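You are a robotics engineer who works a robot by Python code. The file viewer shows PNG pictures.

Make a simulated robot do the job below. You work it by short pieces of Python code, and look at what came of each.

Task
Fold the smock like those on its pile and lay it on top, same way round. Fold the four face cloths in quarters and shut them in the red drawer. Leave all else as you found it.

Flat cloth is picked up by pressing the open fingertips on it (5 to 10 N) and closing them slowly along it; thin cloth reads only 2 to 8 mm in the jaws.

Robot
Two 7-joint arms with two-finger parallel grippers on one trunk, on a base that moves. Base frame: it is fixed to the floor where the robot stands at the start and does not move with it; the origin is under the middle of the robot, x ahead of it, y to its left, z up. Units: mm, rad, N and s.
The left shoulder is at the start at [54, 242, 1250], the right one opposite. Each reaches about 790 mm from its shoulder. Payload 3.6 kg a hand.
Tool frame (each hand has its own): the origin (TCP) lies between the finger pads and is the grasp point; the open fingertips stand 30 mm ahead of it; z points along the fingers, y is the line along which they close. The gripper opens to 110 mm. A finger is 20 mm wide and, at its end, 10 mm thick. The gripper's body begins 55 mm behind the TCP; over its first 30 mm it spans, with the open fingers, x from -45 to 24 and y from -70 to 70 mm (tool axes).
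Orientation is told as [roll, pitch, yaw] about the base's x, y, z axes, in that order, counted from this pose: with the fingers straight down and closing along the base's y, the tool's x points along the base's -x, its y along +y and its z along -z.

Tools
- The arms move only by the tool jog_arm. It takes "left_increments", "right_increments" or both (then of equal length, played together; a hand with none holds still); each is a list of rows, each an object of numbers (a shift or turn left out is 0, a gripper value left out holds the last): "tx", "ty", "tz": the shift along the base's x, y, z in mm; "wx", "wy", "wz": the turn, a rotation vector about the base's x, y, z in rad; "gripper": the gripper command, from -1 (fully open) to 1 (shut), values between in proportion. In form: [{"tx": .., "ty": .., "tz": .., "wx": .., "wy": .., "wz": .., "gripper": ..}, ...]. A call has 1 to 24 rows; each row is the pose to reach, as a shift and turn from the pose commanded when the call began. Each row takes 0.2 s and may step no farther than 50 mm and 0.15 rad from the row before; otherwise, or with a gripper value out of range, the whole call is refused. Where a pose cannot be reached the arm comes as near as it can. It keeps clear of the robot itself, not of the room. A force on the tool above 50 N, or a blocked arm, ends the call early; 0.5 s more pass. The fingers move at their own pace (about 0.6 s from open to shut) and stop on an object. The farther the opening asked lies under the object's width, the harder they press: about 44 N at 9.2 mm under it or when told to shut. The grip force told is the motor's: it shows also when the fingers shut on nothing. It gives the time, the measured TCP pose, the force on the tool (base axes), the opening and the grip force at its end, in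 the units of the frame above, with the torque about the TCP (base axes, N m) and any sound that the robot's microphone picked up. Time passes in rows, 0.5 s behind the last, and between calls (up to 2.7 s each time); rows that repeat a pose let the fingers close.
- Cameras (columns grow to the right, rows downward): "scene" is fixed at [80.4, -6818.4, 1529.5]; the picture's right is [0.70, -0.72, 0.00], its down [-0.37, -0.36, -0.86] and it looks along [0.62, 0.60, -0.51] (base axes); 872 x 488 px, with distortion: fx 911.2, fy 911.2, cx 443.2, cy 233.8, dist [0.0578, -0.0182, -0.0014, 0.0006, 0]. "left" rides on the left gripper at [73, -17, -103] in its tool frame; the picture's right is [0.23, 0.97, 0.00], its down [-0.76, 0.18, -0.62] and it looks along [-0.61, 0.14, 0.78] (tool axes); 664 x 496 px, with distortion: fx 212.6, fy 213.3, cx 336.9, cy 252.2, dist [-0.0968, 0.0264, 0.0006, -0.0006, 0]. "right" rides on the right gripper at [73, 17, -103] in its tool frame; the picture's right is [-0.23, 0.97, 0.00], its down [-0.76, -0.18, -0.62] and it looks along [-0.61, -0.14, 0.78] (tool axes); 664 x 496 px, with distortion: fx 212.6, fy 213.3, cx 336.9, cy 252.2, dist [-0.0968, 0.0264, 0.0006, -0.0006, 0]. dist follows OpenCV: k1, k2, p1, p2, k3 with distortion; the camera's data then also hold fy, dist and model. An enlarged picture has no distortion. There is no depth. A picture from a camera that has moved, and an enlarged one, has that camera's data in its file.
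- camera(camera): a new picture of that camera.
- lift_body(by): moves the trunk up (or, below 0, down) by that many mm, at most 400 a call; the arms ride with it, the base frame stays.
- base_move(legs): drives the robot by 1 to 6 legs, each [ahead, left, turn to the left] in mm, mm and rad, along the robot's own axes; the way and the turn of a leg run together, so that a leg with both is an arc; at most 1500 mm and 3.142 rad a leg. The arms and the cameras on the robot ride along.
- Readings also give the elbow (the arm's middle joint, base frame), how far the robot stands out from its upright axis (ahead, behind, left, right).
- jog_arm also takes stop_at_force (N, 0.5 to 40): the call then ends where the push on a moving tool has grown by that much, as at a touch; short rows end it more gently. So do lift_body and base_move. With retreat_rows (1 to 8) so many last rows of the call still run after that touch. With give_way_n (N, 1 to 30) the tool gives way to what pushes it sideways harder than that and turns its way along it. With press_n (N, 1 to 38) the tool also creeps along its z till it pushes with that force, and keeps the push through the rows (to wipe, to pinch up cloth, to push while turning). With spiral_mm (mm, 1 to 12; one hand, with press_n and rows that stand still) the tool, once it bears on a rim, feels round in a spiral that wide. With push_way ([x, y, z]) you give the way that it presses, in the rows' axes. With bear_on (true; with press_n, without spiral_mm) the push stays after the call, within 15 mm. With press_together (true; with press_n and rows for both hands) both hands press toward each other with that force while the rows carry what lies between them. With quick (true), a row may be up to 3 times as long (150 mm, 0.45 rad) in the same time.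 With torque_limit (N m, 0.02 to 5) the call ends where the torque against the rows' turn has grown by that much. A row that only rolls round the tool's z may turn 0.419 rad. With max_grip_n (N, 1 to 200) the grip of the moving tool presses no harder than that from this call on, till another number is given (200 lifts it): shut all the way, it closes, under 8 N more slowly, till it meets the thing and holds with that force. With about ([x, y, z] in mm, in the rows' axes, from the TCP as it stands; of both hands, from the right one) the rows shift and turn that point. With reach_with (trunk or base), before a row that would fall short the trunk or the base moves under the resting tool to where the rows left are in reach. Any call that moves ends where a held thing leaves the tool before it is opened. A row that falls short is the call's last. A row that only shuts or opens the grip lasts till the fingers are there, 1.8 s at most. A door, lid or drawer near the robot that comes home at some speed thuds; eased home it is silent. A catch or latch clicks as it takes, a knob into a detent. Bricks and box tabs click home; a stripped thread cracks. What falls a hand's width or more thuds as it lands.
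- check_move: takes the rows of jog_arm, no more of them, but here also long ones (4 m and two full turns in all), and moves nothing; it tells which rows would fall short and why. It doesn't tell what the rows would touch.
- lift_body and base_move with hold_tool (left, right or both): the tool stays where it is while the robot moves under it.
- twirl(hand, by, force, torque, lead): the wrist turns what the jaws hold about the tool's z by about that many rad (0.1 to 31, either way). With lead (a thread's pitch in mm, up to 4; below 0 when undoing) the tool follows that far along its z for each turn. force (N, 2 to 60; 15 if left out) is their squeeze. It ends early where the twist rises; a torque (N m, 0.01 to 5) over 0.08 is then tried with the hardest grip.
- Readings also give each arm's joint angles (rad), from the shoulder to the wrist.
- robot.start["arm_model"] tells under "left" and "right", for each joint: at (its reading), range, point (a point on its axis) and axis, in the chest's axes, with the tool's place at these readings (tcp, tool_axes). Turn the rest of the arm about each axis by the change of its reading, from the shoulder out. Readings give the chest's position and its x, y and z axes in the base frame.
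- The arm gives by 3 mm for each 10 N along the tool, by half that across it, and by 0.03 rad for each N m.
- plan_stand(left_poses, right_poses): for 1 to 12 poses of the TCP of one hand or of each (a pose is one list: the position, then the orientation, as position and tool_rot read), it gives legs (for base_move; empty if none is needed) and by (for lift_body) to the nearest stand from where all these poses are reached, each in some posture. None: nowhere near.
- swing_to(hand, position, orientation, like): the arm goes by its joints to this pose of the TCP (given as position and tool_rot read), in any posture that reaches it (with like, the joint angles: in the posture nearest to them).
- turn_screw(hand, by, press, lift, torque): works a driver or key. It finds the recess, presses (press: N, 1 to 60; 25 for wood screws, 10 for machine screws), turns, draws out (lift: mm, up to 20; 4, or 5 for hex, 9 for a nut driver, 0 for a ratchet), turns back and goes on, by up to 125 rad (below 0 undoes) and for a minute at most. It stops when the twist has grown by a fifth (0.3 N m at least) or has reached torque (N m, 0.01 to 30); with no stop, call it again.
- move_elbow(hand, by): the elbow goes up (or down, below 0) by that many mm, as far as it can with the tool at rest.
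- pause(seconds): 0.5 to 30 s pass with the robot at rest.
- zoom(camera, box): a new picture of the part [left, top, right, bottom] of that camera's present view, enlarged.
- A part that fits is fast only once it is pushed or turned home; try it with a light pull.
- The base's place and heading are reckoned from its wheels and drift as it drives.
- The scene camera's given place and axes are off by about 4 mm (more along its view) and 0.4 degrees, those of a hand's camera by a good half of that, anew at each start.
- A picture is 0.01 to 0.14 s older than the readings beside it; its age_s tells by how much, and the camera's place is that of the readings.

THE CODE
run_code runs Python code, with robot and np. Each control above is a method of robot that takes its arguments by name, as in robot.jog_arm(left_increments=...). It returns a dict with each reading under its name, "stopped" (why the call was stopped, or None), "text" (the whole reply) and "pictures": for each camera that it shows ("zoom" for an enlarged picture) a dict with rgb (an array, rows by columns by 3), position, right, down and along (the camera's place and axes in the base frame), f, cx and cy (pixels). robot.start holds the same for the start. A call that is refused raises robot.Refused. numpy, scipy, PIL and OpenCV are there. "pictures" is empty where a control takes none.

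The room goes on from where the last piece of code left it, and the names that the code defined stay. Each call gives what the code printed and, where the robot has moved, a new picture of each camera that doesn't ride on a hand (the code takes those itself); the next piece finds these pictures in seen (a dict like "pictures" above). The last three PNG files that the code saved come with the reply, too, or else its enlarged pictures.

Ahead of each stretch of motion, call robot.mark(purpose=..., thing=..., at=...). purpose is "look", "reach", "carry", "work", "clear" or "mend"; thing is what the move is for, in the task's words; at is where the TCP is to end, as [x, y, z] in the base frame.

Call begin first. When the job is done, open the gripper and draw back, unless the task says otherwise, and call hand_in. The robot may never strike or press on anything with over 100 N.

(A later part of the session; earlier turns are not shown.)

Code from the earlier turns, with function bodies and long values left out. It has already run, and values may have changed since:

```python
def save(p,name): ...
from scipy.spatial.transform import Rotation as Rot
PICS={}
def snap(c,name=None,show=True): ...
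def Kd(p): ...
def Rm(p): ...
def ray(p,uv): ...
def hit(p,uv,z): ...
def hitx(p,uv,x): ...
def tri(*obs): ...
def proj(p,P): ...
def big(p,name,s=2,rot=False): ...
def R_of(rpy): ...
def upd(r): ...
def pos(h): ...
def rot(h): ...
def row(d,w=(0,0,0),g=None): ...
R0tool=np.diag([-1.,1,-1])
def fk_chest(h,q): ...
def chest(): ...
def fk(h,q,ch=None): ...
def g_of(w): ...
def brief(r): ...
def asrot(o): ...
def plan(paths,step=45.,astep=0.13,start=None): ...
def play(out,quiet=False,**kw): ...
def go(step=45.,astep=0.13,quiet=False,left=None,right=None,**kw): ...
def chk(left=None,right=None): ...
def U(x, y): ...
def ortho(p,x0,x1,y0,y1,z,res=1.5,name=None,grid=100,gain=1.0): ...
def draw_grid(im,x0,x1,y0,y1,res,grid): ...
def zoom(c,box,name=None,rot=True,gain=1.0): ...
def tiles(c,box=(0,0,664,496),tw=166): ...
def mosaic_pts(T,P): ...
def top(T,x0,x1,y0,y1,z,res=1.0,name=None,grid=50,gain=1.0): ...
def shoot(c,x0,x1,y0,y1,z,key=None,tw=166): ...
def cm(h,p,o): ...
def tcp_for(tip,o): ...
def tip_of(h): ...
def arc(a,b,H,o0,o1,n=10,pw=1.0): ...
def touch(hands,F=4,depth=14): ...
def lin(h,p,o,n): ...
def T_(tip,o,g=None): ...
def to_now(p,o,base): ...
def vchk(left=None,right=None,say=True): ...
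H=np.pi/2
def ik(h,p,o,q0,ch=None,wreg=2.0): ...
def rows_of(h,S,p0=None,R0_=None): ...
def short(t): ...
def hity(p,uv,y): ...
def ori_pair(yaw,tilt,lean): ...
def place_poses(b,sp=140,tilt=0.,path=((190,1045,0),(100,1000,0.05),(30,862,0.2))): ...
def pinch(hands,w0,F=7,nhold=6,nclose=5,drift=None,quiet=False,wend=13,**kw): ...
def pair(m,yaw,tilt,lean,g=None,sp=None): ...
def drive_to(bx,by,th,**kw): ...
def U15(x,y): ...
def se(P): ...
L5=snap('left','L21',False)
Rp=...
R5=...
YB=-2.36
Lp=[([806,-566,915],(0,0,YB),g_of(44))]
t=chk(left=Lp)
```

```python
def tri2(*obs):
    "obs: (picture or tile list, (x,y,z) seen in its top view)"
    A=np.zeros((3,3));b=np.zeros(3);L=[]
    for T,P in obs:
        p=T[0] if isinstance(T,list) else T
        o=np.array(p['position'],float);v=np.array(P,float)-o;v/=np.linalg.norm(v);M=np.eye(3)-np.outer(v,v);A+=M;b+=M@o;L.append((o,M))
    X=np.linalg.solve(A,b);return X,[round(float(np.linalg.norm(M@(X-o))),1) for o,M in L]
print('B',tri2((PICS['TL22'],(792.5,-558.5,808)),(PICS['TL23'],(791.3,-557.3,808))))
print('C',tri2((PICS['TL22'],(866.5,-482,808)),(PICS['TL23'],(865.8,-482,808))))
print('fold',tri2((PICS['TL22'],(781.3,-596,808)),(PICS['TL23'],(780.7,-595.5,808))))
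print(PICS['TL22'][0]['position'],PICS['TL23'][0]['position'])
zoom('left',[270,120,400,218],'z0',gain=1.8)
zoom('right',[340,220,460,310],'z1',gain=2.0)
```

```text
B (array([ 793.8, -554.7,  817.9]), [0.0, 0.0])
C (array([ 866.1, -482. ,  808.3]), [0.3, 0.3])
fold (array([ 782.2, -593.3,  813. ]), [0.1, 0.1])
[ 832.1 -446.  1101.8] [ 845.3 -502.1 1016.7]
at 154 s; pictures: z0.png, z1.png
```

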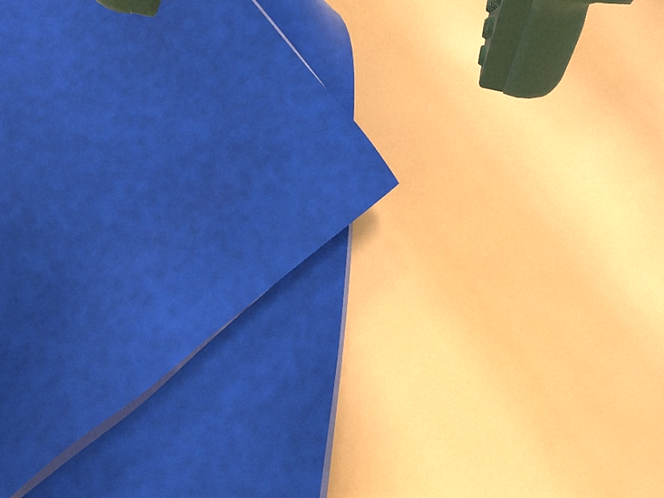

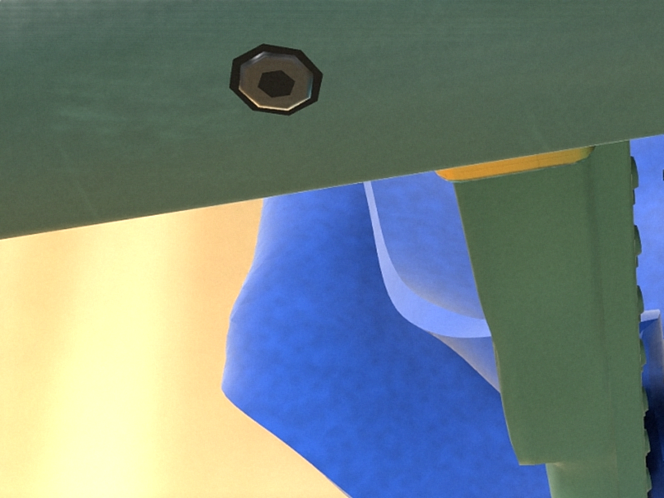

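```python
u=np.array([0.707,-0.707,0]);B=np.array([793.8,-554.7,0])
oB=Rot.from_euler('z',YB)*Rot.from_euler('x',-0.2)
Lp=[T_(B+13*u+[0,0,845],oB,g_of(38)),T_(B+13*u+[0,0,817],oB,g_of(38))]
t=chk(left=Lp)
if 'fall short' not in t:
    robot.mark(purpose='reach',thing='blue face cloth corner',at=list(Lp[-1][0]))
    r=go(left=Lp,step=25,quiet=True)
    r=touch(['left'],F=2.5,depth=14);brief(r);print(tip_of('left'))
    zoom('left',[240,110,440,260],'z0',gain=1.9)
```

```text
every row is in reach
t=156.0 stopped=stopped in row 3 (left hand): the force on the tool changed by as much as was asked; the commanded pose now lies on the row's line, as far along as the tool got
 left: p=[807.2, -567.5, 843.5] rot=[-0.197, -0.002, -2.362] F=[0.4, -0.6, 1.7] w=37.7 gf=0.0 q=[1.51, -0.04, -1.447, 1.496, 2.236, -2.302, 0.009] el=[785.9, -309.0, 1008.0]
 right: p=[850.0, -764.2, 870.5] rot=[0.005, -0.001, 1.574] F=[-0.1, 0.2, -0.3] w=5.8 gf=4.7 q=[1.689, 0.995, -1.545, 2.032, -2.248, 1.861, 2.009] el=[677.9, -996.0, 1073.9]
 base=[377.3, -507.6, -0.009] chest=[468.5, -507.9, 1100.9] ax=[0.9719, -0.0049, -0.2355] out=[520.0, 300.0, 300.0, 550.0]
[ 803.  -563.4  814.1]
at 156 s; pictures: scene, z0.png
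```

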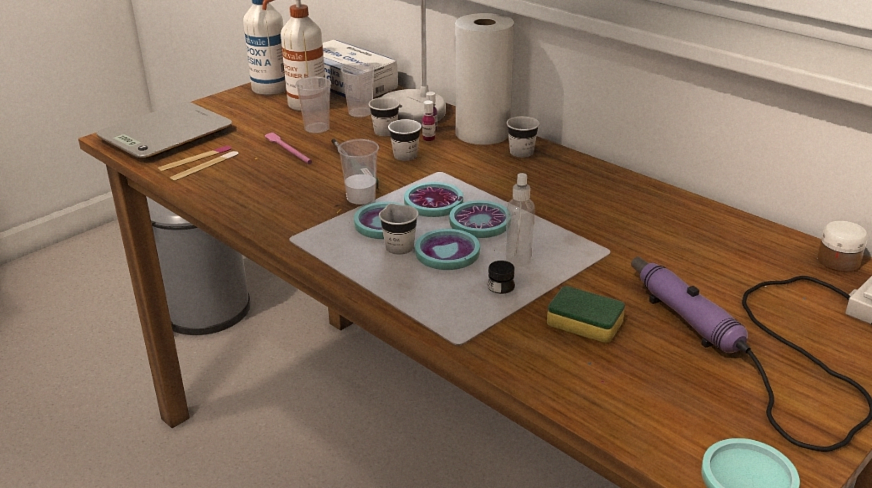

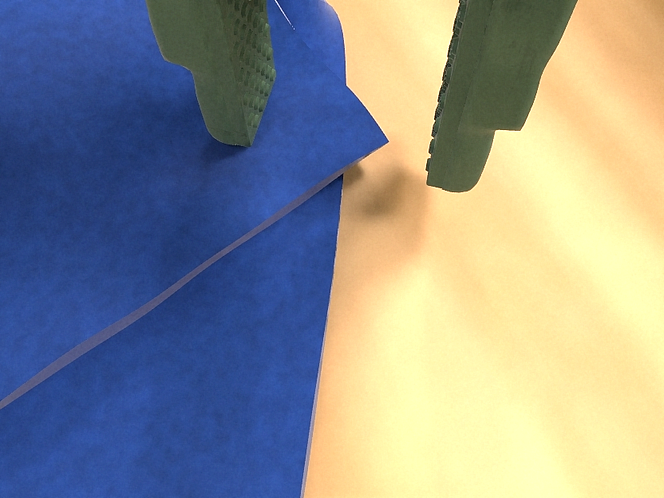

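```python
def Z(x,y,p): h,w=p['rgb'].shape[:2];return (w-1-x,h-1-y)
p=PICS['z0']
for z in (808,812,816,820): print(hit(p,Z(388,142,p),z))
print('lower edge',hit(p,Z(341,200,p),806))
R=rot('left').as_matrix()@R0tool
print('outer tip',tip_of('left')-R[:,1]*19,'inner',tip_of('left')+R[:,1]*19)
```

```text
[ 791.3 -557.6  808. ]
[ 793.3 -556.5  812. ]
[ 795.3 -555.3  816. ]
[ 797.3 -554.2  820. ]
lower edge [ 808.1 -551.3  806. ]
outer tip [ 789.9 -550.1  817.8] inner [ 816.1 -576.6  810.4]
at 156 s; pictures: none, as the robot has not moved
```

```python
oB=Rot.from_euler('z',YB)*Rot.from_euler('x',-0.02)
inner=tip_of('left')+R[:,1]*19
tip=inner-19*u;tip[2]=809.6
robot.mark(purpose='work',thing='blue face cloth corner',at=list(tcp_for(tip+17*u,oB)))
r=go(left=[T_(tip,oB,g_of(38))],astep=0.07,quiet=True)
r=pinch(['left'],38,3,nhold=2,nclose=5,drift={'left':16*u},wend=14)
print(tip_of('left'))
zoom('left',[240,110,440,260],'z0',gain=1.9)
```

```text
t=159.4 stopped=None
 left: p=[813.8, -575.4, 838.8] rot=[-0.022, 0.002, -2.362] F=[-0.1, 0.5, 3.0] w=3.1 gf=44.6 q=[1.429, 0.003, -1.384, 1.611, 1.997, -2.222, -0.028] el=[780.0, -295.0, 986.0]
 right: p=[849.9, -764.0, 870.7] rot=[0.003, -0.001, 1.574] F=[0.2, 0.6, -0.3] w=5.8 gf=5.7 q=[1.689, 0.995, -1.545, 2.032, -2.248, 1.859, 2.009] el=[677.9, -996.0, 1073.9]
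 base=[377.3, -507.6, -0.009] chest=[468.3, -507.7, 1100.9] ax=[0.9719, -0.0049, -0.2354] out=[520.0, 300.0, 300.0, 550.0]
[ 813.4 -574.9  808.8]
at 159 s; pictures: scene, z0.png
```

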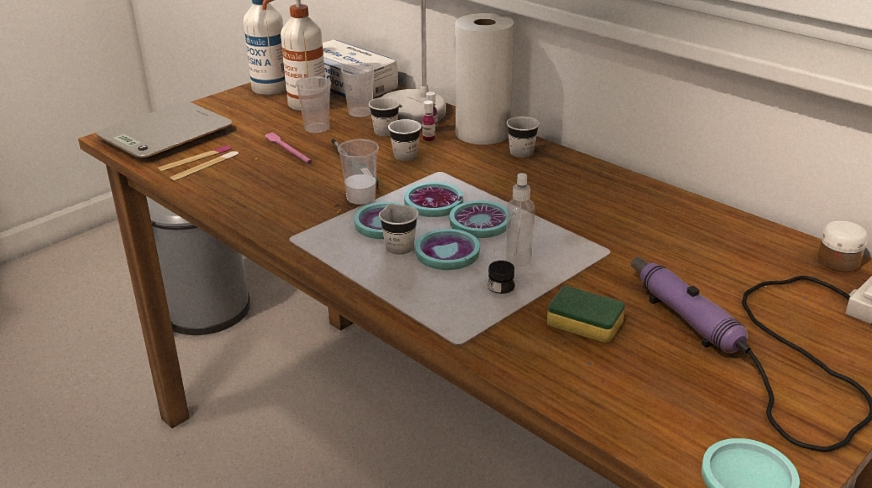

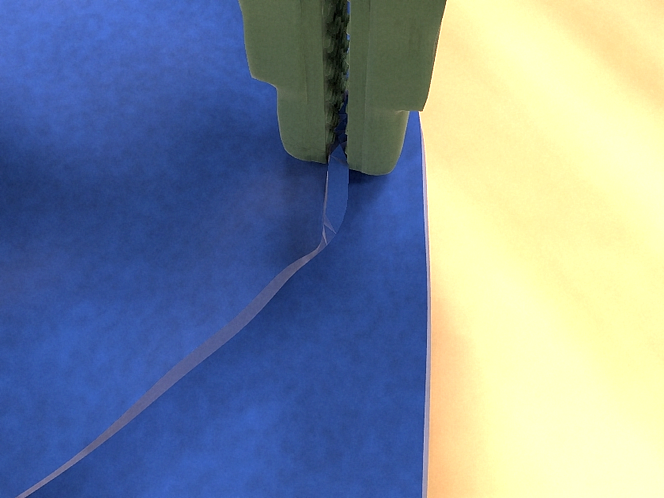

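```python
def two(x,z,yc,sp,tilt=0.,lean=0.,splay=0.,g=None,dx=0.):
    "both hands on an edge along y; tilt: bodies outward; lean>0: bodies toward +x; splay: yaw toward the diagonals"
    oL=Rot.from_euler('y',lean)*Rot.from_euler('z',-H+splay)*Rot.from_euler('y',-tilt)
    oR=Rot.from_euler('y',lean)*Rot.from_euler('z',H-splay)*Rot.from_euler('y',-tilt)
    return T_((x+dx,yc+sp/2,z),oL,g),T_((x-dx,yc-sp/2,z),oR,g)
def go2(P,check=True,**kw):
    Lp=[a for a,b in P];Rp=[b for a,b in P]
    if check:
        t=robot_chk(Lp,Rp)
        if 'fall short' in t: print(t);raise RuntimeError('out of reach')
    return go(left=Lp,right=Rp,**kw)
def robot_chk(Lp=None,Rp=None):
    import io,contextlib
    with contextlib.redirect_stdout(io.StringIO()): return chk(left=Lp,right=Rp)
P=[(T_((818,-572,860),(0,0,-2.2)),T_((848,-760,875),(0,0,H))),
   two(850,960,-630,190,0.25,0,-0.25,dx=-8),two(900,1060,-560,194,0.45),two(930,1065,-540,196,0.5)]
robot.mark(purpose='work',thing='blue face cloth',at=list(P[-1][1][0]))
r=go2(P,step=30)
L5=snap('left','L24',False);R5=snap('right','R24',False)
big(L5,'a.png',1.5,True);big(R5,'b.png',1.5,True)
```

```text
t=162.4 stopped=None
 left: p=[930.2, -426.7, 1090.0] rot=[-0.002, -0.496, -1.569] F=[-0.2, -0.2, 0.1] w=3.1 gf=43.6 q=[1.791, 0.489, -1.007, 1.522, 2.485, -2.087, 0.246] el=[776.0, -142.9, 1106.9]
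 right: p=[930.7, -651.9, 1090.8] rot=[0.004, -0.499, 1.573] F=[-0.5, 0.7, -0.4] w=5.8 gf=4.7 q=[1.918, 0.679, -1.21, 1.532, -1.822, 1.96, 1.883] el=[742.1, -926.0, 1135.9]
 base=[377.3, -507.6, -0.009] chest=[468.6, -507.5, 1101.0] ax=[0.9719, -0.005, -0.2355] out=[600.0, 300.0, 450.0, 490.0]
at 163 s; pictures: scene, a.png, b.png
```

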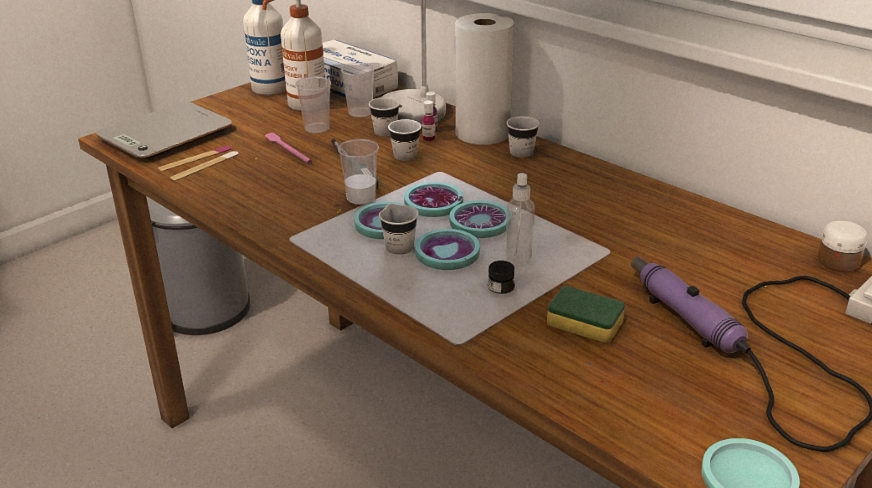

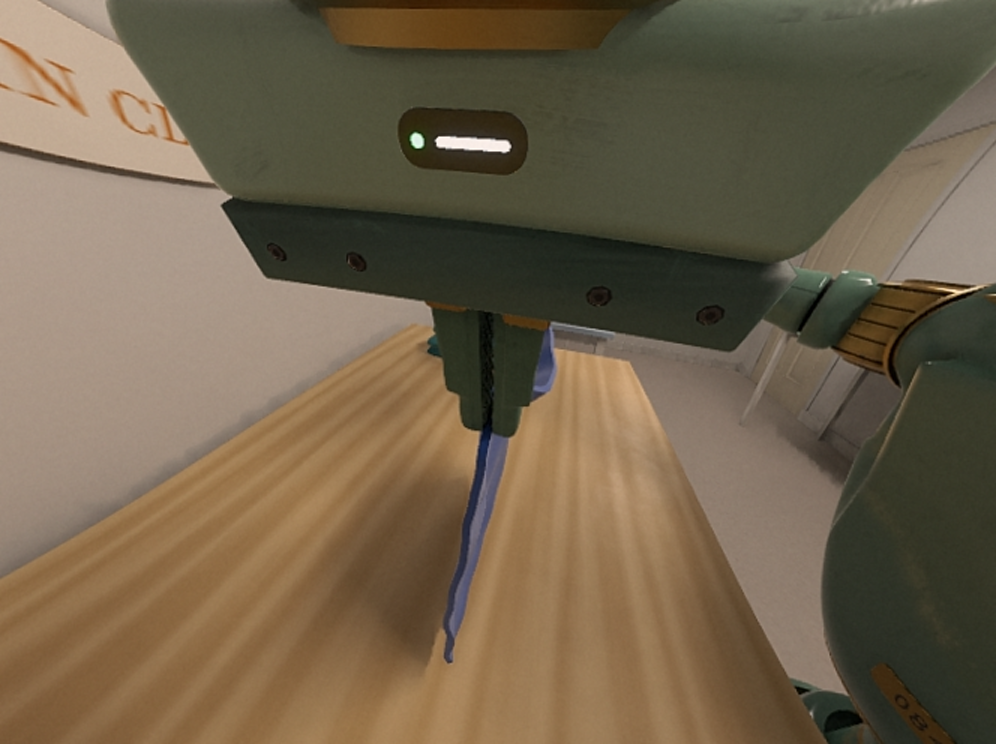

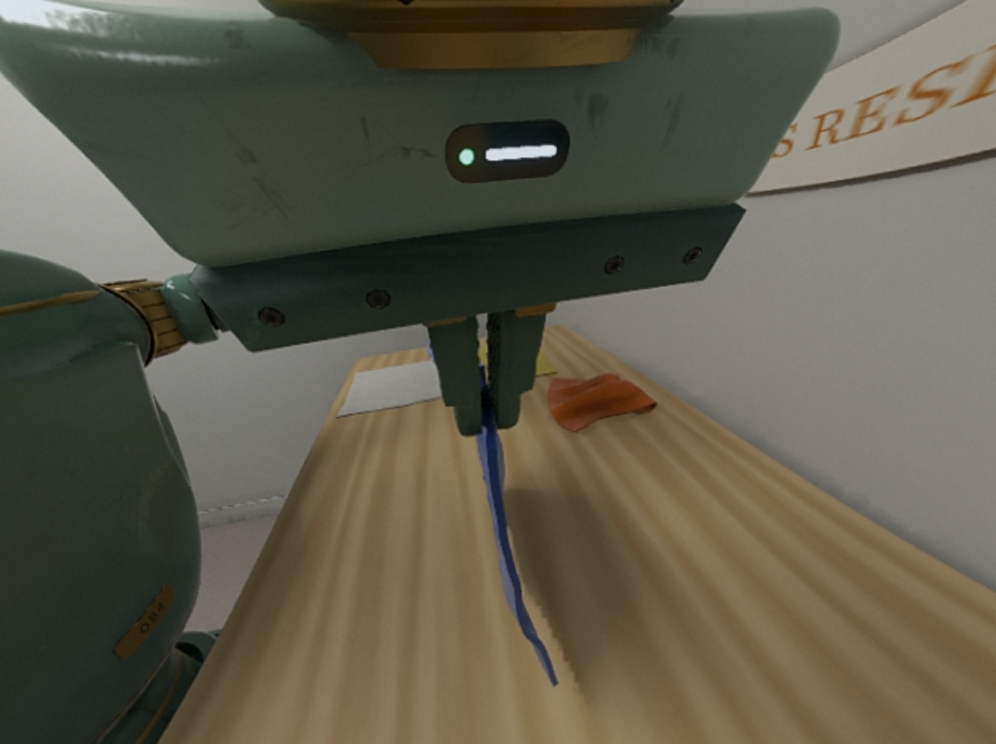

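```python
P=[two(925,1035,-535,200,0.5),two(895,995,-530,202,0.5),two(840,945,-525,202,0.45),two(775,895,-520,202,0.4)]
robot.mark(purpose='work',thing='blue face cloth',at=list(P[-1][1][0]))
r=go2(P,step=25)
TL=shoot('left',760,980,-660,-380,806,'TL25',tw=200)
top(TL,720,1000,-700,-340,806,0.4,'a.png',20,1.5)
TR=shoot('right',760,980,-660,-380,806,'TR25',tw=200)
top(TR,720,1000,-700,-340,806,0.4,'b.png',20,1.8)
```

```text
t=165.9 stopped=None
 left: p=[774.8, -408.0, 922.9] rot=[-0.005, -0.408, -1.567] F=[0.3, -0.5, 0.1] w=3.1 gf=43.6 q=[1.332, 0.77, -1.037, 2.318, 2.086, -1.854, 0.468] el=[711.2, -67.8, 999.1]
 right: p=[774.6, -632.8, 922.3] rot=[-0.002, -0.403, 1.571] F=[-0.1, 0.6, -0.5] w=5.8 gf=4.8 q=[1.522, 0.913, -1.25, 2.334, -2.047, 1.627, 2.466] el=[691.9, -979.8, 1046.1]
 base=[377.3, -507.6, -0.009] chest=[468.6, -507.7, 1101.4] ax=[0.9719, -0.005, -0.2352] out=[450.0, 300.0, 520.0, 540.0]
at 166 s; pictures: scene, a.png, b.png
```

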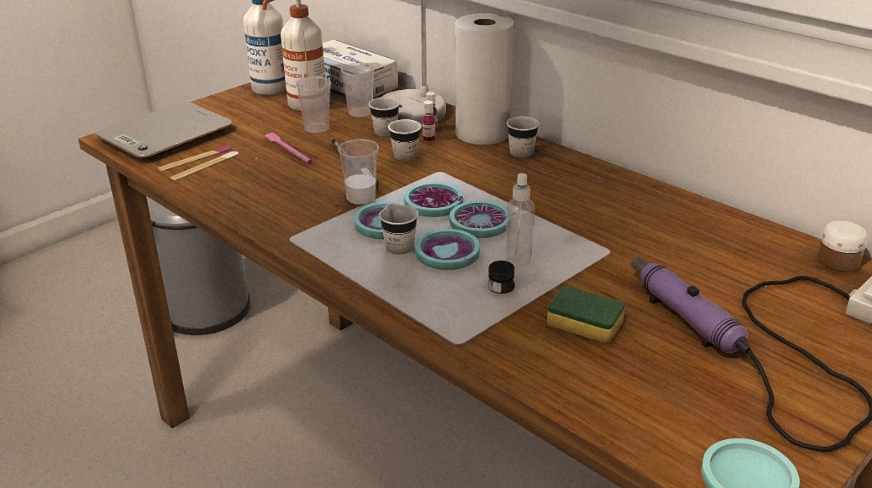

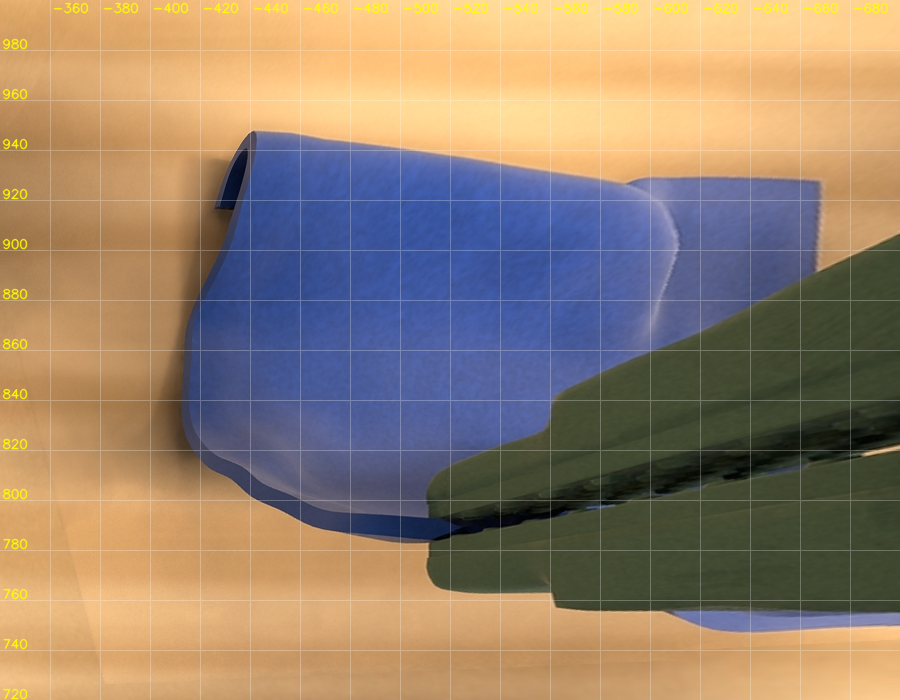

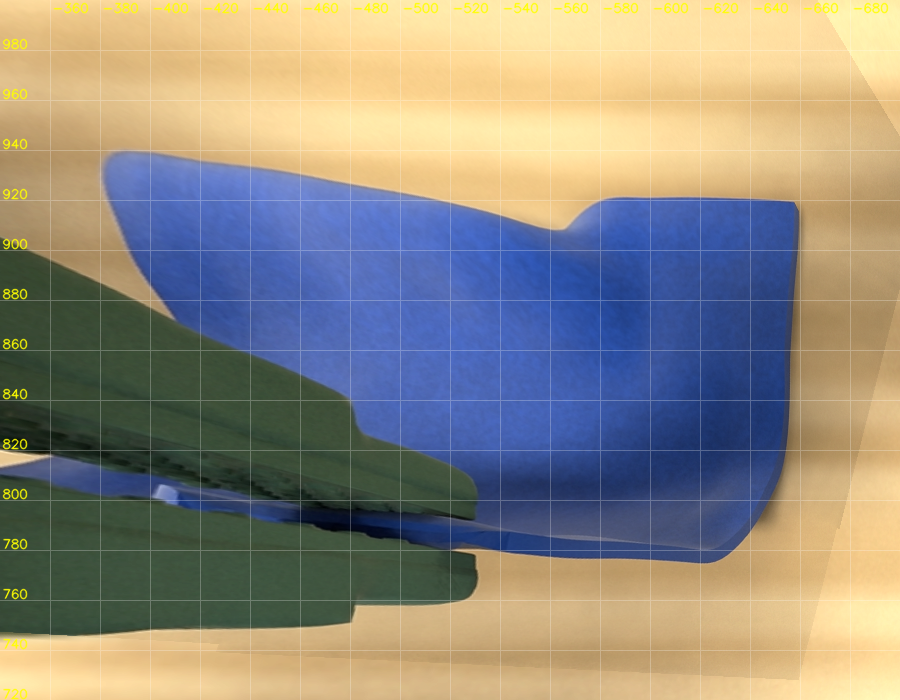

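```python
P=[two(735,900,-520,202,0.35,-0.05),two(690,900,-520,202,0.3,0.0)]
robot.mark(purpose='mend',thing='blue face cloth',at=list(P[-1][1][0]))
r=go2(P,step=20)
TL=shoot('left',700,930,-660,-380,806,'TL25',tw=200)
top(TL,660,960,-700,-340,806,0.4,'a.png',20,1.5)
TR=shoot('right',700,930,-660,-380,806,'TR25',tw=200)
top(TR,660,960,-700,-340,806,0.4,'b.png',20,1.8)
```

```text
left hand would fall short: row 2 (row 2: joint 4 at its end (1 is at the shoulder); short by 34.0 mm and 0.052 rad; the last pose is in reach with the trunk moved by 100.0 mm; with reach_with the robot looks for a place from which the rows are in reach)
right hand would fall short: row 2 (row 2: joint 4 at its end (1 is at the shoulder); short by 42.0 mm and 0.07 rad; the last pose is in reach with the trunk moved by 100.0 mm; with reach_with the robot looks for a place from which the rows are in reach)
Traceback (most recent call last):
  File "code64", line 4, in <module>
    r=go2(P,step=20)
  File "code62", line 11, in go2
    if 'fall short' in t: print(t);raise RuntimeError('out of reach')
                                   ^^^^^^^^^^^^^^^^^^^^^^^^^^^^^^^^^^
RuntimeError: out of reach
at 166 s; pictures: scene
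```

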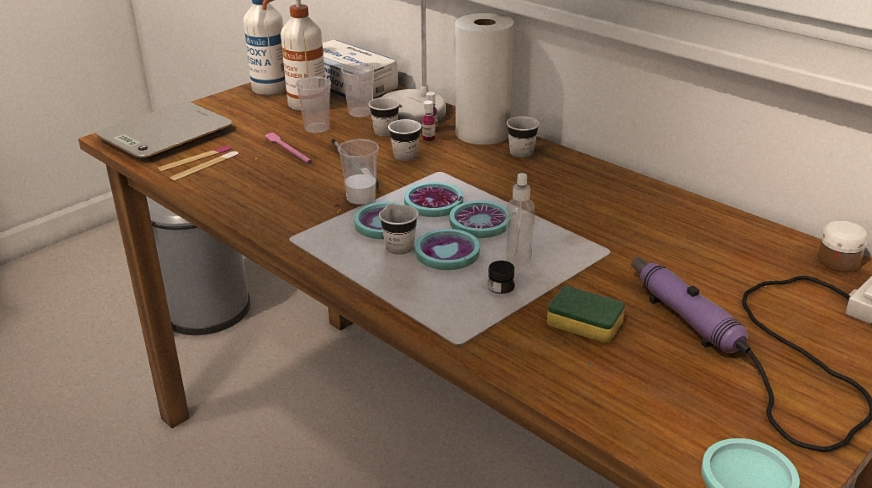

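```python
P=[two(735,900,-520,202,0.3,0.1),two(690,902,-520,202,0.2,0.25)]
robot.mark(purpose='mend',thing='blue face cloth',at=list(P[-1][1][0]))
r=go2(P,step=20)
TL=shoot('left',700,930,-660,-380,806,'TL25',tw=200)
top(TL,660,960,-700,-340,806,0.4,'a.png',20,1.5)
TR=shoot('right',700,930,-660,-380,806,'TR25',tw=200)
top(TR,660,960,-700,-340,806,0.4,'b.png',20,1.8)
```

```text
t=168.1 stopped=None
 left: p=[697.3, -413.3, 930.6] rot=[-0.252, -0.185, -1.517] F=[0.5, -0.9, 0.1] w=3.1 gf=44.1 q=[1.56, 0.667, -1.253, 2.384, 2.403, -1.948, 0.813] el=[746.1, -96.0, 1041.2]
 right: p=[698.0, -627.4, 931.6] rot=[0.251, -0.192, 1.517] F=[-0.2, 1.7, -0.3] w=5.4 gf=4.3 q=[1.606, 0.771, -1.288, 2.409, -1.941, 1.894, 2.628] el=[725.0, -948.0, 1055.1]
 base=[377.3, -507.6, -0.009] chest=[468.7, -507.8, 1100.6] ax=[0.9717, -0.0049, -0.236] out=[430.0, 300.0, 480.0, 510.0]
at 168 s; pictures: scene, a.png, b.png
```

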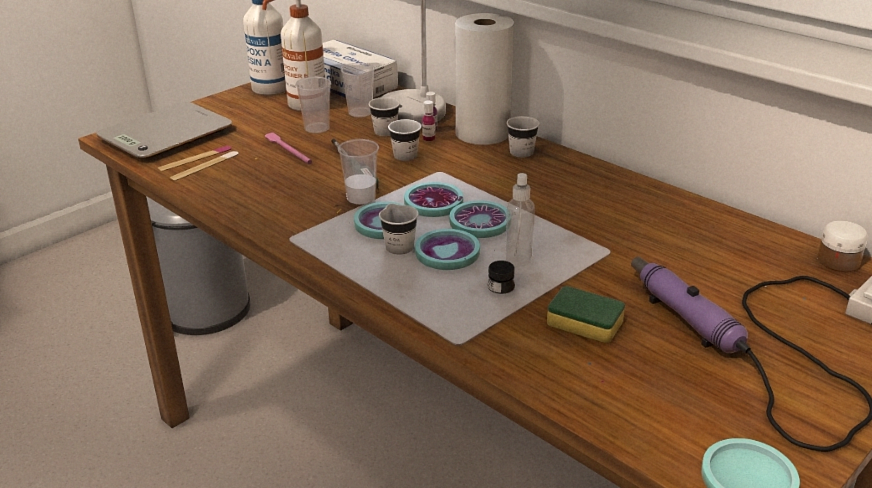

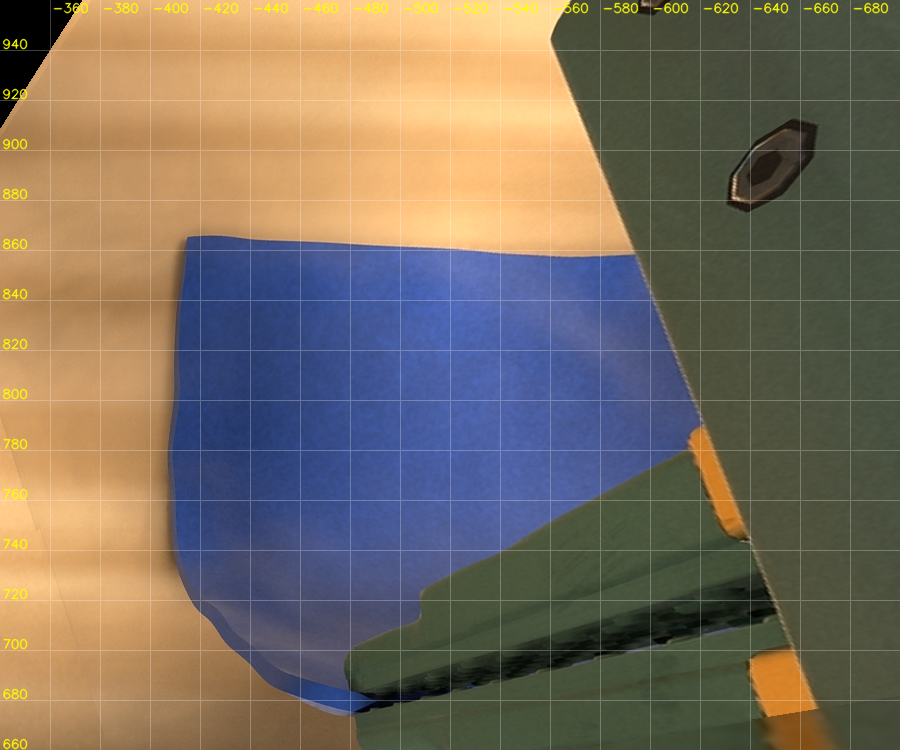

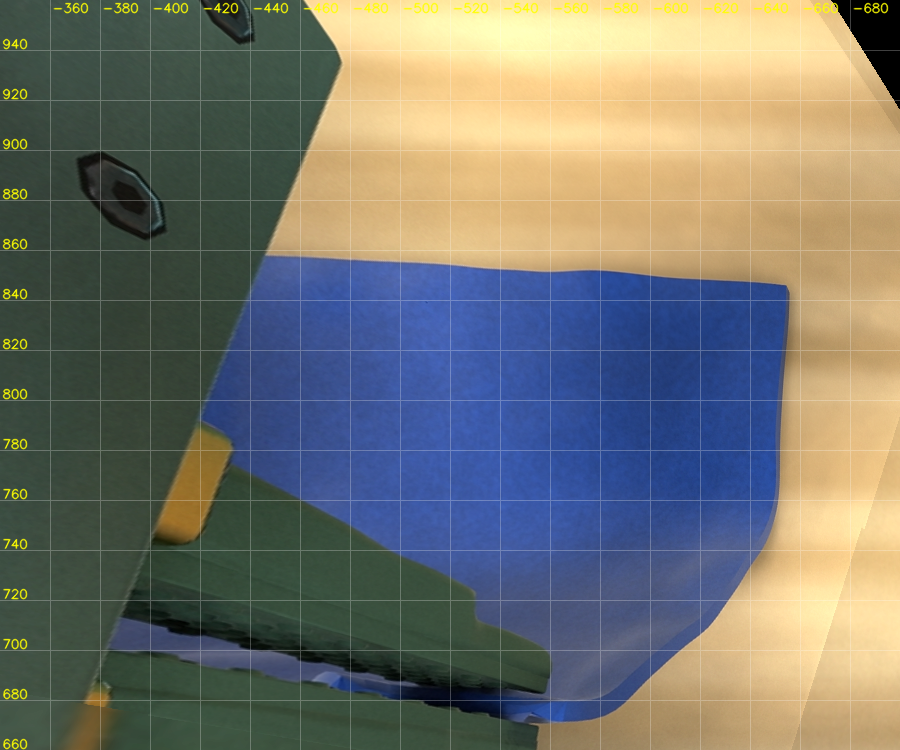

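```python
P=[two(745,905,-524,199,0.25,0.25,0.0,dx=3),two(795,877,-528,197,0.25,0.35,0.1,dx=7),two(824,842,-531,195,0.25,0.45,0.2,dx=10),two(833,814,-531,194,0.25,0.5,0.25,dx=11)]
for a,b in P[-1:]: print(np.round((a[1].as_matrix()@R0tool),2).tolist())
robot.mark(purpose='work',thing='blue face cloth, first fold',at=list(P[-1][1][0]))
r=go2(P,step=22)
L5=snap('left','L26',False);R5=snap('right','R26',False)
big(L5,'a.png',1.5,True);big(R5,'b.png',1.5,True)
```

```text
[[-0.33, 0.85, -0.41], [0.94, 0.25, -0.24], [-0.1, -0.46, -0.88]]
t=170.8 stopped=None
 left: p=[856.7, -426.9, 840.0] rot=[-0.487, -0.106, -1.239] F=[0.3, 0.2, 0.0] w=2.7 gf=43.8 q=[1.419, 0.475, -1.293, 1.555, 2.4, -2.028, 0.473] el=[761.0, -150.0, 993.9]
 right: p=[833.2, -635.2, 839.8] rot=[0.492, -0.102, 1.234] F=[-0.7, 0.6, -0.2] w=5.4 gf=4.9 q=[1.522, 0.644, -1.463, 1.7, -1.901, 1.871, 2.313] el=[742.2, -914.9, 1024.0]
 base=[377.3, -507.6, -0.009] chest=[468.6, -507.7, 1100.9] ax=[0.9719, -0.0049, -0.2355] out=[600.0, 300.0, 430.0, 470.0]
at 171 s; pictures: scene, a.png, b.png
```

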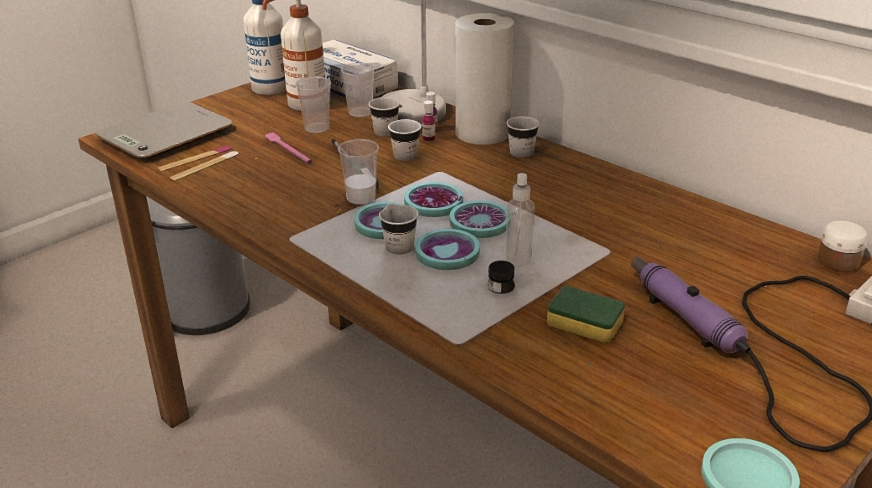

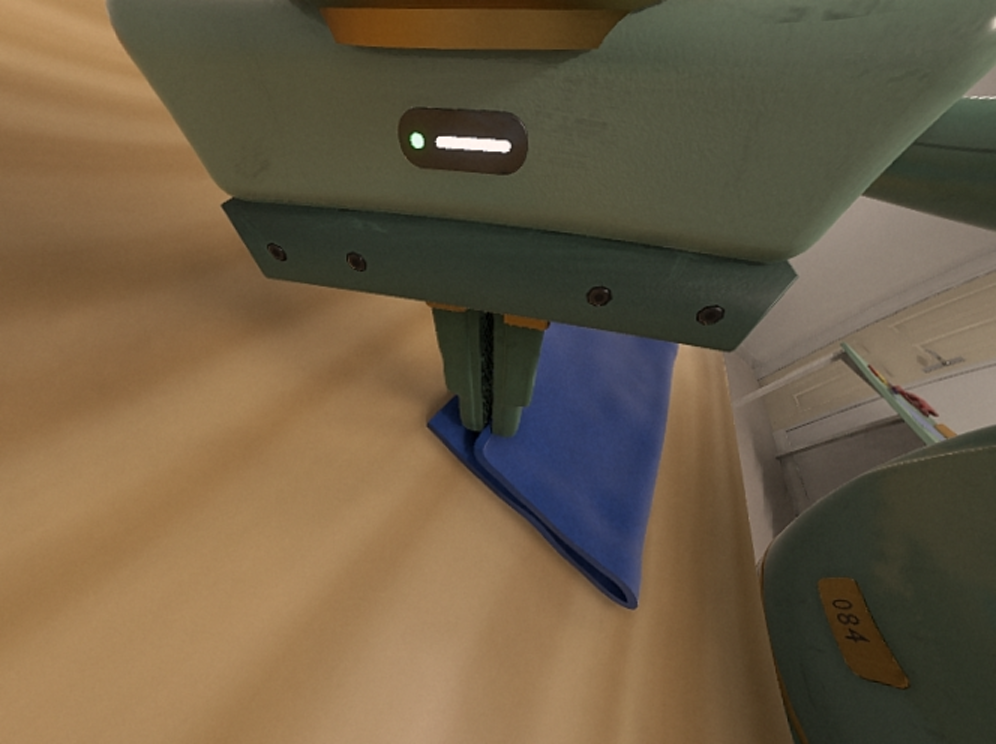

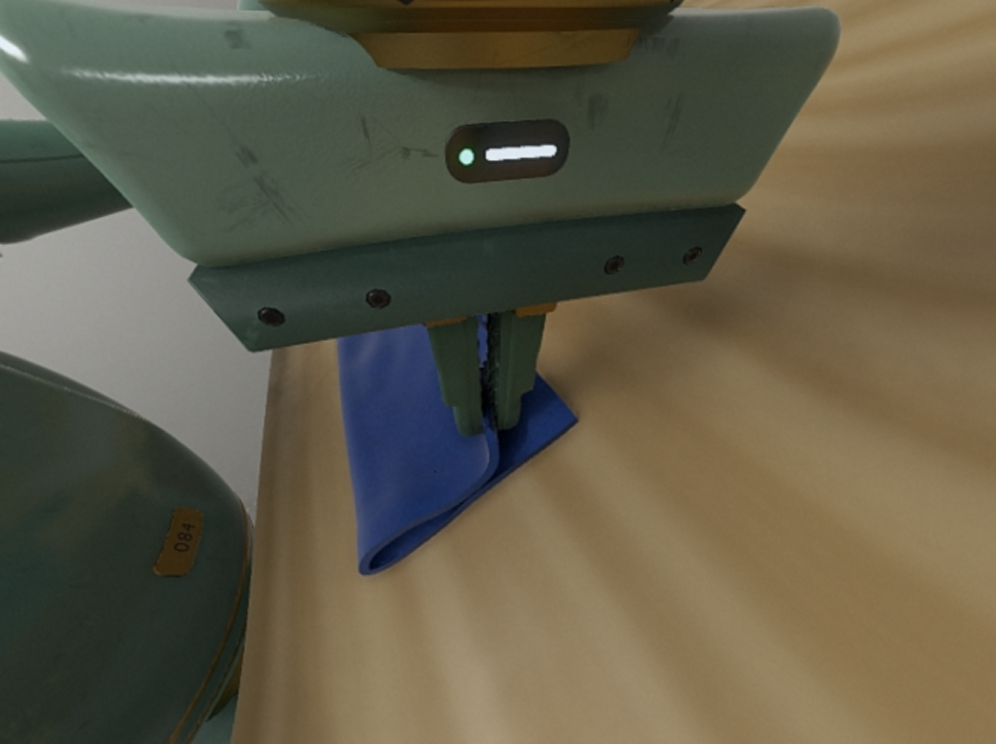

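```python
def backoff(h,d,g,extra=(0,0,0),o=None):
    R=rot(h).as_matrix()@R0tool
    return (pos(h)-R[:,2]*d+np.array(extra,float),o,g_of(g))
robot.mark(purpose='clear',thing='blue face cloth',at=[830,-660,940])
Lp=[backoff('left',0,14,(0,0,2)),backoff('left',10,28,(2,0,3)),backoff('left',45,40),([815,-420,930],(0,0,-0.55),g_of(44)),([803,-425,915],(0,0,-0.06),g_of(44))]
Rp=[backoff('right',0,16,(0,0,2)),backoff('right',10,28,(2,0,3)),backoff('right',45,40),([820,-700,940],(0,0,H),g_of(44)),([810,-730,970],(0,-0.25,H),g_of(44))]
r=go2(list(zip(Lp,Rp)),step=35,astep=0.14)
TL=shoot('left',710,900,-660,-380,808,'TL27',tw=200)
top(TL,700,900,-700,-360,810,0.3,'a.png',20,1.5)
TR=shoot('right',710,900,-680,-380,808,'TR27',tw=200)
top(TR,700,900,-700,-360,810,0.3,'b.png',20,1.8)
```

```text
t=174.1 stopped=None
 left: p=[803.1, -424.7, 914.8] rot=[0.005, -0.002, -0.058] F=[0.6, 0.1, 0.2] w=42.8 gf=0.1 q=[1.911, 0.518, -1.649, 2.091, 2.204, -1.824, 2.089] el=[774.1, -138.0, 1122.8]
 right: p=[810.8, -729.7, 970.4] rot=[-0.005, -0.244, 1.571] F=[0.1, 0.7, -0.1] w=42.8 gf=0.0 q=[1.799, 1.093, -1.349, 2.183, -1.93, 1.85, 2.087] el=[654.1, -1013.9, 1101.1]
 base=[377.3, -507.6, -0.009] chest=[468.8, -507.7, 1100.6] ax=[0.9718, -0.0049, -0.236] out=[480.0, 300.0, 430.0, 570.0]
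at 174 s; pictures: scene, a.png, b.png
```

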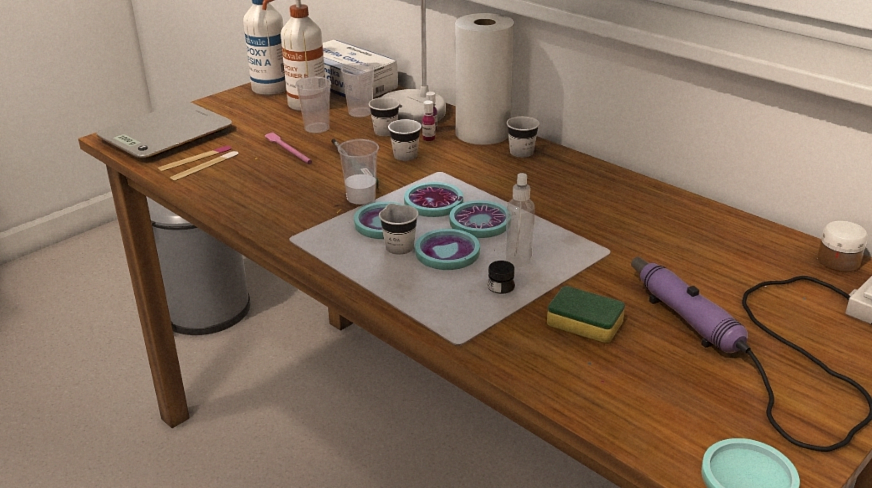

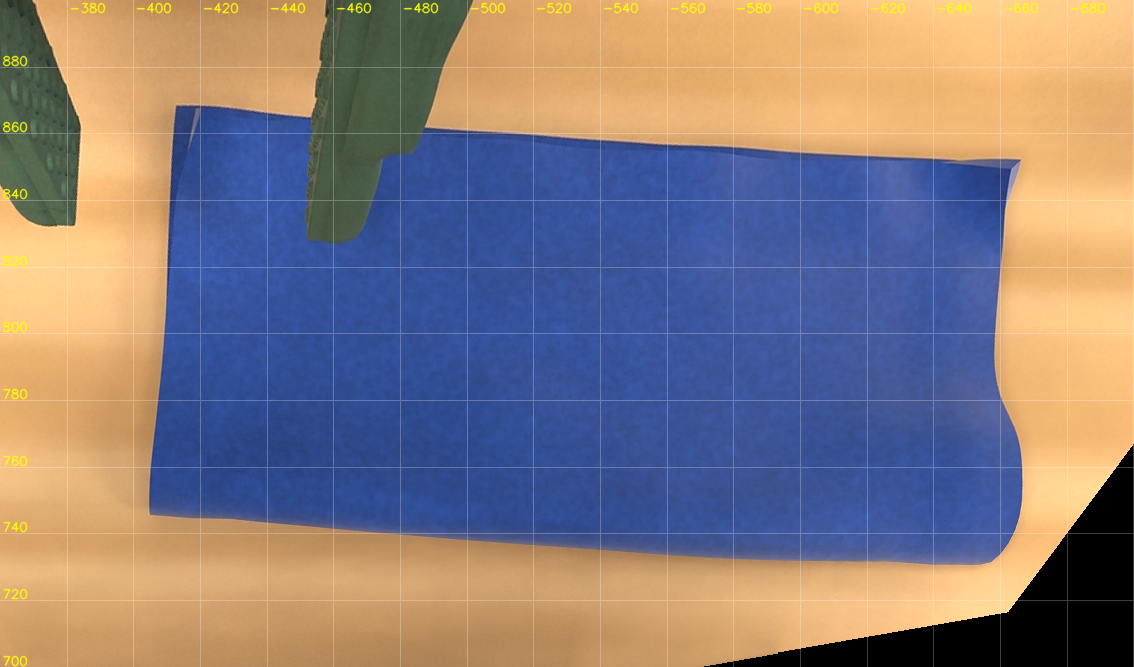

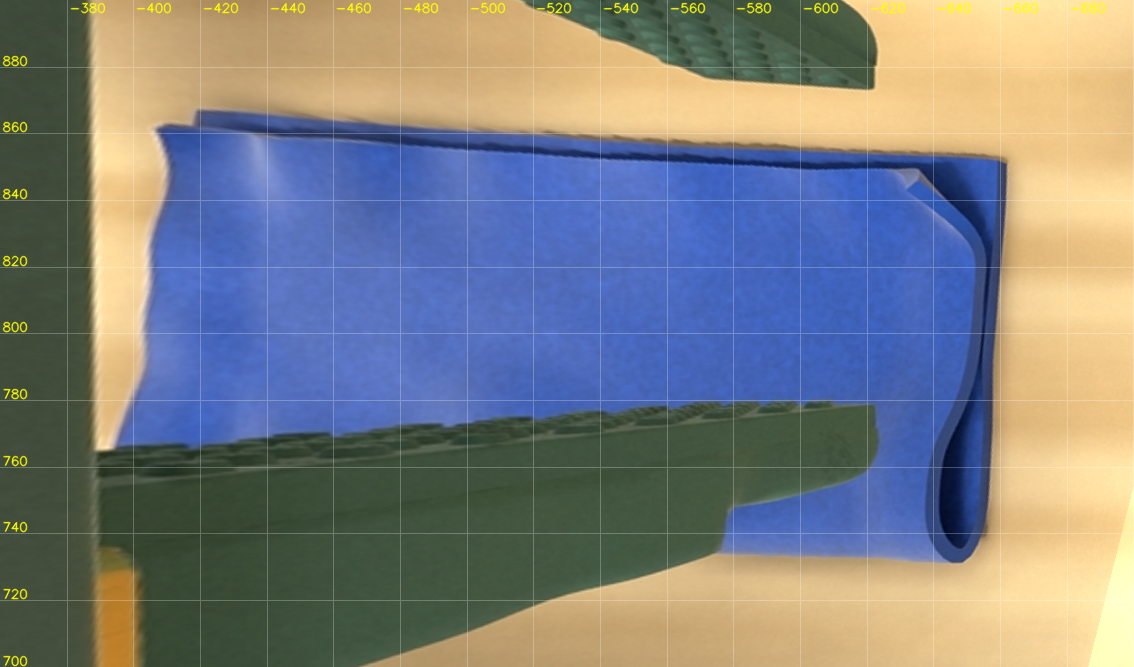

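```python
def hy(yaw,roll,pitch=0.): return Rot.from_euler('z',yaw)*Rot.from_euler('x',roll)*Rot.from_euler('y',pitch)
o=hy(-0.06,-0.15)
Lp=[T_((811,-428,845),o,g_of(44)),T_((811,-428,812),o,g_of(44))]
Wc=arc((810,-443,806),(799,-616,821),85,o,hy(-0.06,0.4),n=9)
t=chk(left=Lp+Wc,right=[([810,-800,1000],(0,-0.3,H))]*11)
robot.mark(purpose='reach',thing='blue face cloth',at=list(Lp[-1][0]))
r=go(left=Lp,step=30,quiet=True)
robot.mark(purpose='work',thing='blue face cloth, second fold',at=list(Lp[-1][0]+[0,-15,-6]))
r=pinch(['left'],44,7,nhold=7,nclose=5,drift={'left':(-1,-15,0)},wend=18,push_way=[0,0,-1])
print(tip_of('left'))
zoom('left',[220,60,460,240],'z0',gain=1.9)
```

```text
every row is in reach
t=178.5 stopped=None
 left: p=[809.9, -437.7, 835.3] rot=[-0.155, 0.002, -0.063] F=[-0.3, 2.2, 7.1] w=8.8 gf=30.7 q=[1.628, 0.569, -1.618, 2.056, 1.878, -1.627, 1.92] el=[762.9, -124.0, 1044.8]
 right: p=[809.8, -729.9, 970.5] rot=[-0.005, -0.244, 1.572] F=[0.3, 0.5, -0.1] w=42.8 gf=0.1 q=[1.799, 1.093, -1.349, 2.185, -1.93, 1.85, 2.089] el=[654.1, -1013.9, 1101.1]
 base=[377.3, -507.6, -0.009] chest=[468.2, -507.7, 1100.7] ax=[0.9719, -0.0048, -0.2354] out=[480.0, 300.0, 450.0, 570.0]
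[ 809.5 -442.3  805.7]
at 179 s; pictures: scene, z0.png
```

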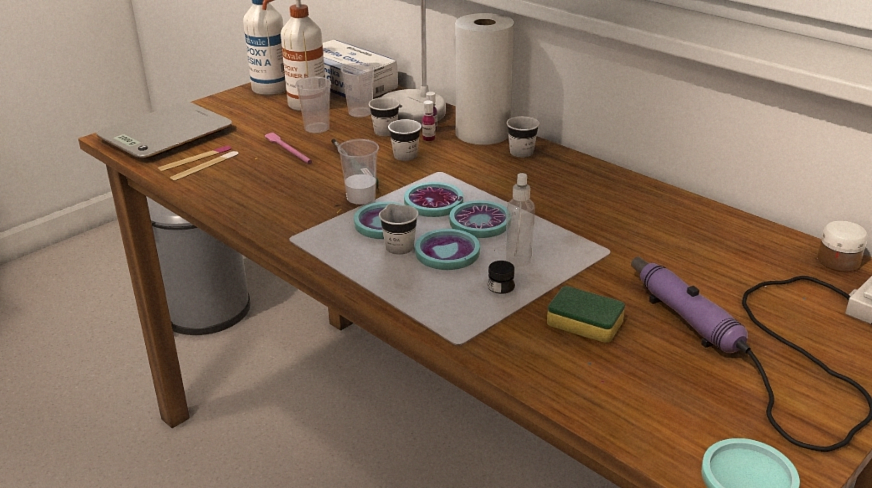

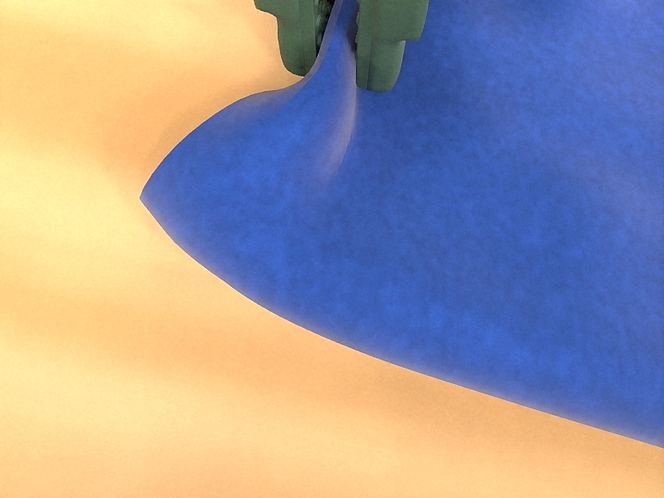

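```python
Wc=arc(tip_of('left'),(799,-616,822),90,rot('left'),hy(-0.06,0.45),n=10)
Rr=lin('right',(810,-810,1000),(0,-0.35,H),10)
t=chk(left=Wc,right=Rr)
robot.mark(purpose='work',thing='blue face cloth, second fold',at=list(Wc[-1][0]))
r=go(left=Wc[:5],right=Rr[:5])
zoom('left',[180,20,500,260],'z0',gain=1.9)
R5=snap('right','R28',False);big(R5,'b.png',1.5,True)
```

```text
left hand would fall short: row 10 (row 10: joint 2 at its end (1 is at the shoulder); short by 21.0 mm and 0.017 rad; no clear posture reaches the last pose from here; it does with the base -71.0 mm ahead and -71.0 to the left; it does with the tool turned by [-0.524, 0.035, 0.0] rad about the base axes; with reach_with the robot looks for a place from which the rows are in reach)
t=180.1 stopped=None
 left: p=[804.1, -533.9, 930.5] rot=[0.149, 0.004, -0.063] F=[0.4, 0.3, -0.1] w=7.5 gf=24.7 q=[2.033, 0.065, -1.723, 1.738, 2.379, -1.883, 2.183] el=[794.8, -276.0, 1161.9]
 right: p=[810.2, -769.3, 985.0] rot=[-0.004, -0.3, 1.573] F=[-0.2, 0.8, -0.2] w=42.8 gf=0.1 q=[1.803, 1.223, -1.314, 2.143, -1.852, 1.862, 1.923] el=[618.2, -1033.9, 1103.0]
 base=[377.3, -507.5, -0.009] chest=[468.9, -507.4, 1100.6] ax=[0.9717, -0.0048, -0.236] out=[490.0, 300.0, 300.0, 590.0]
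at 180 s; pictures: scene, z0.png, b.png
```

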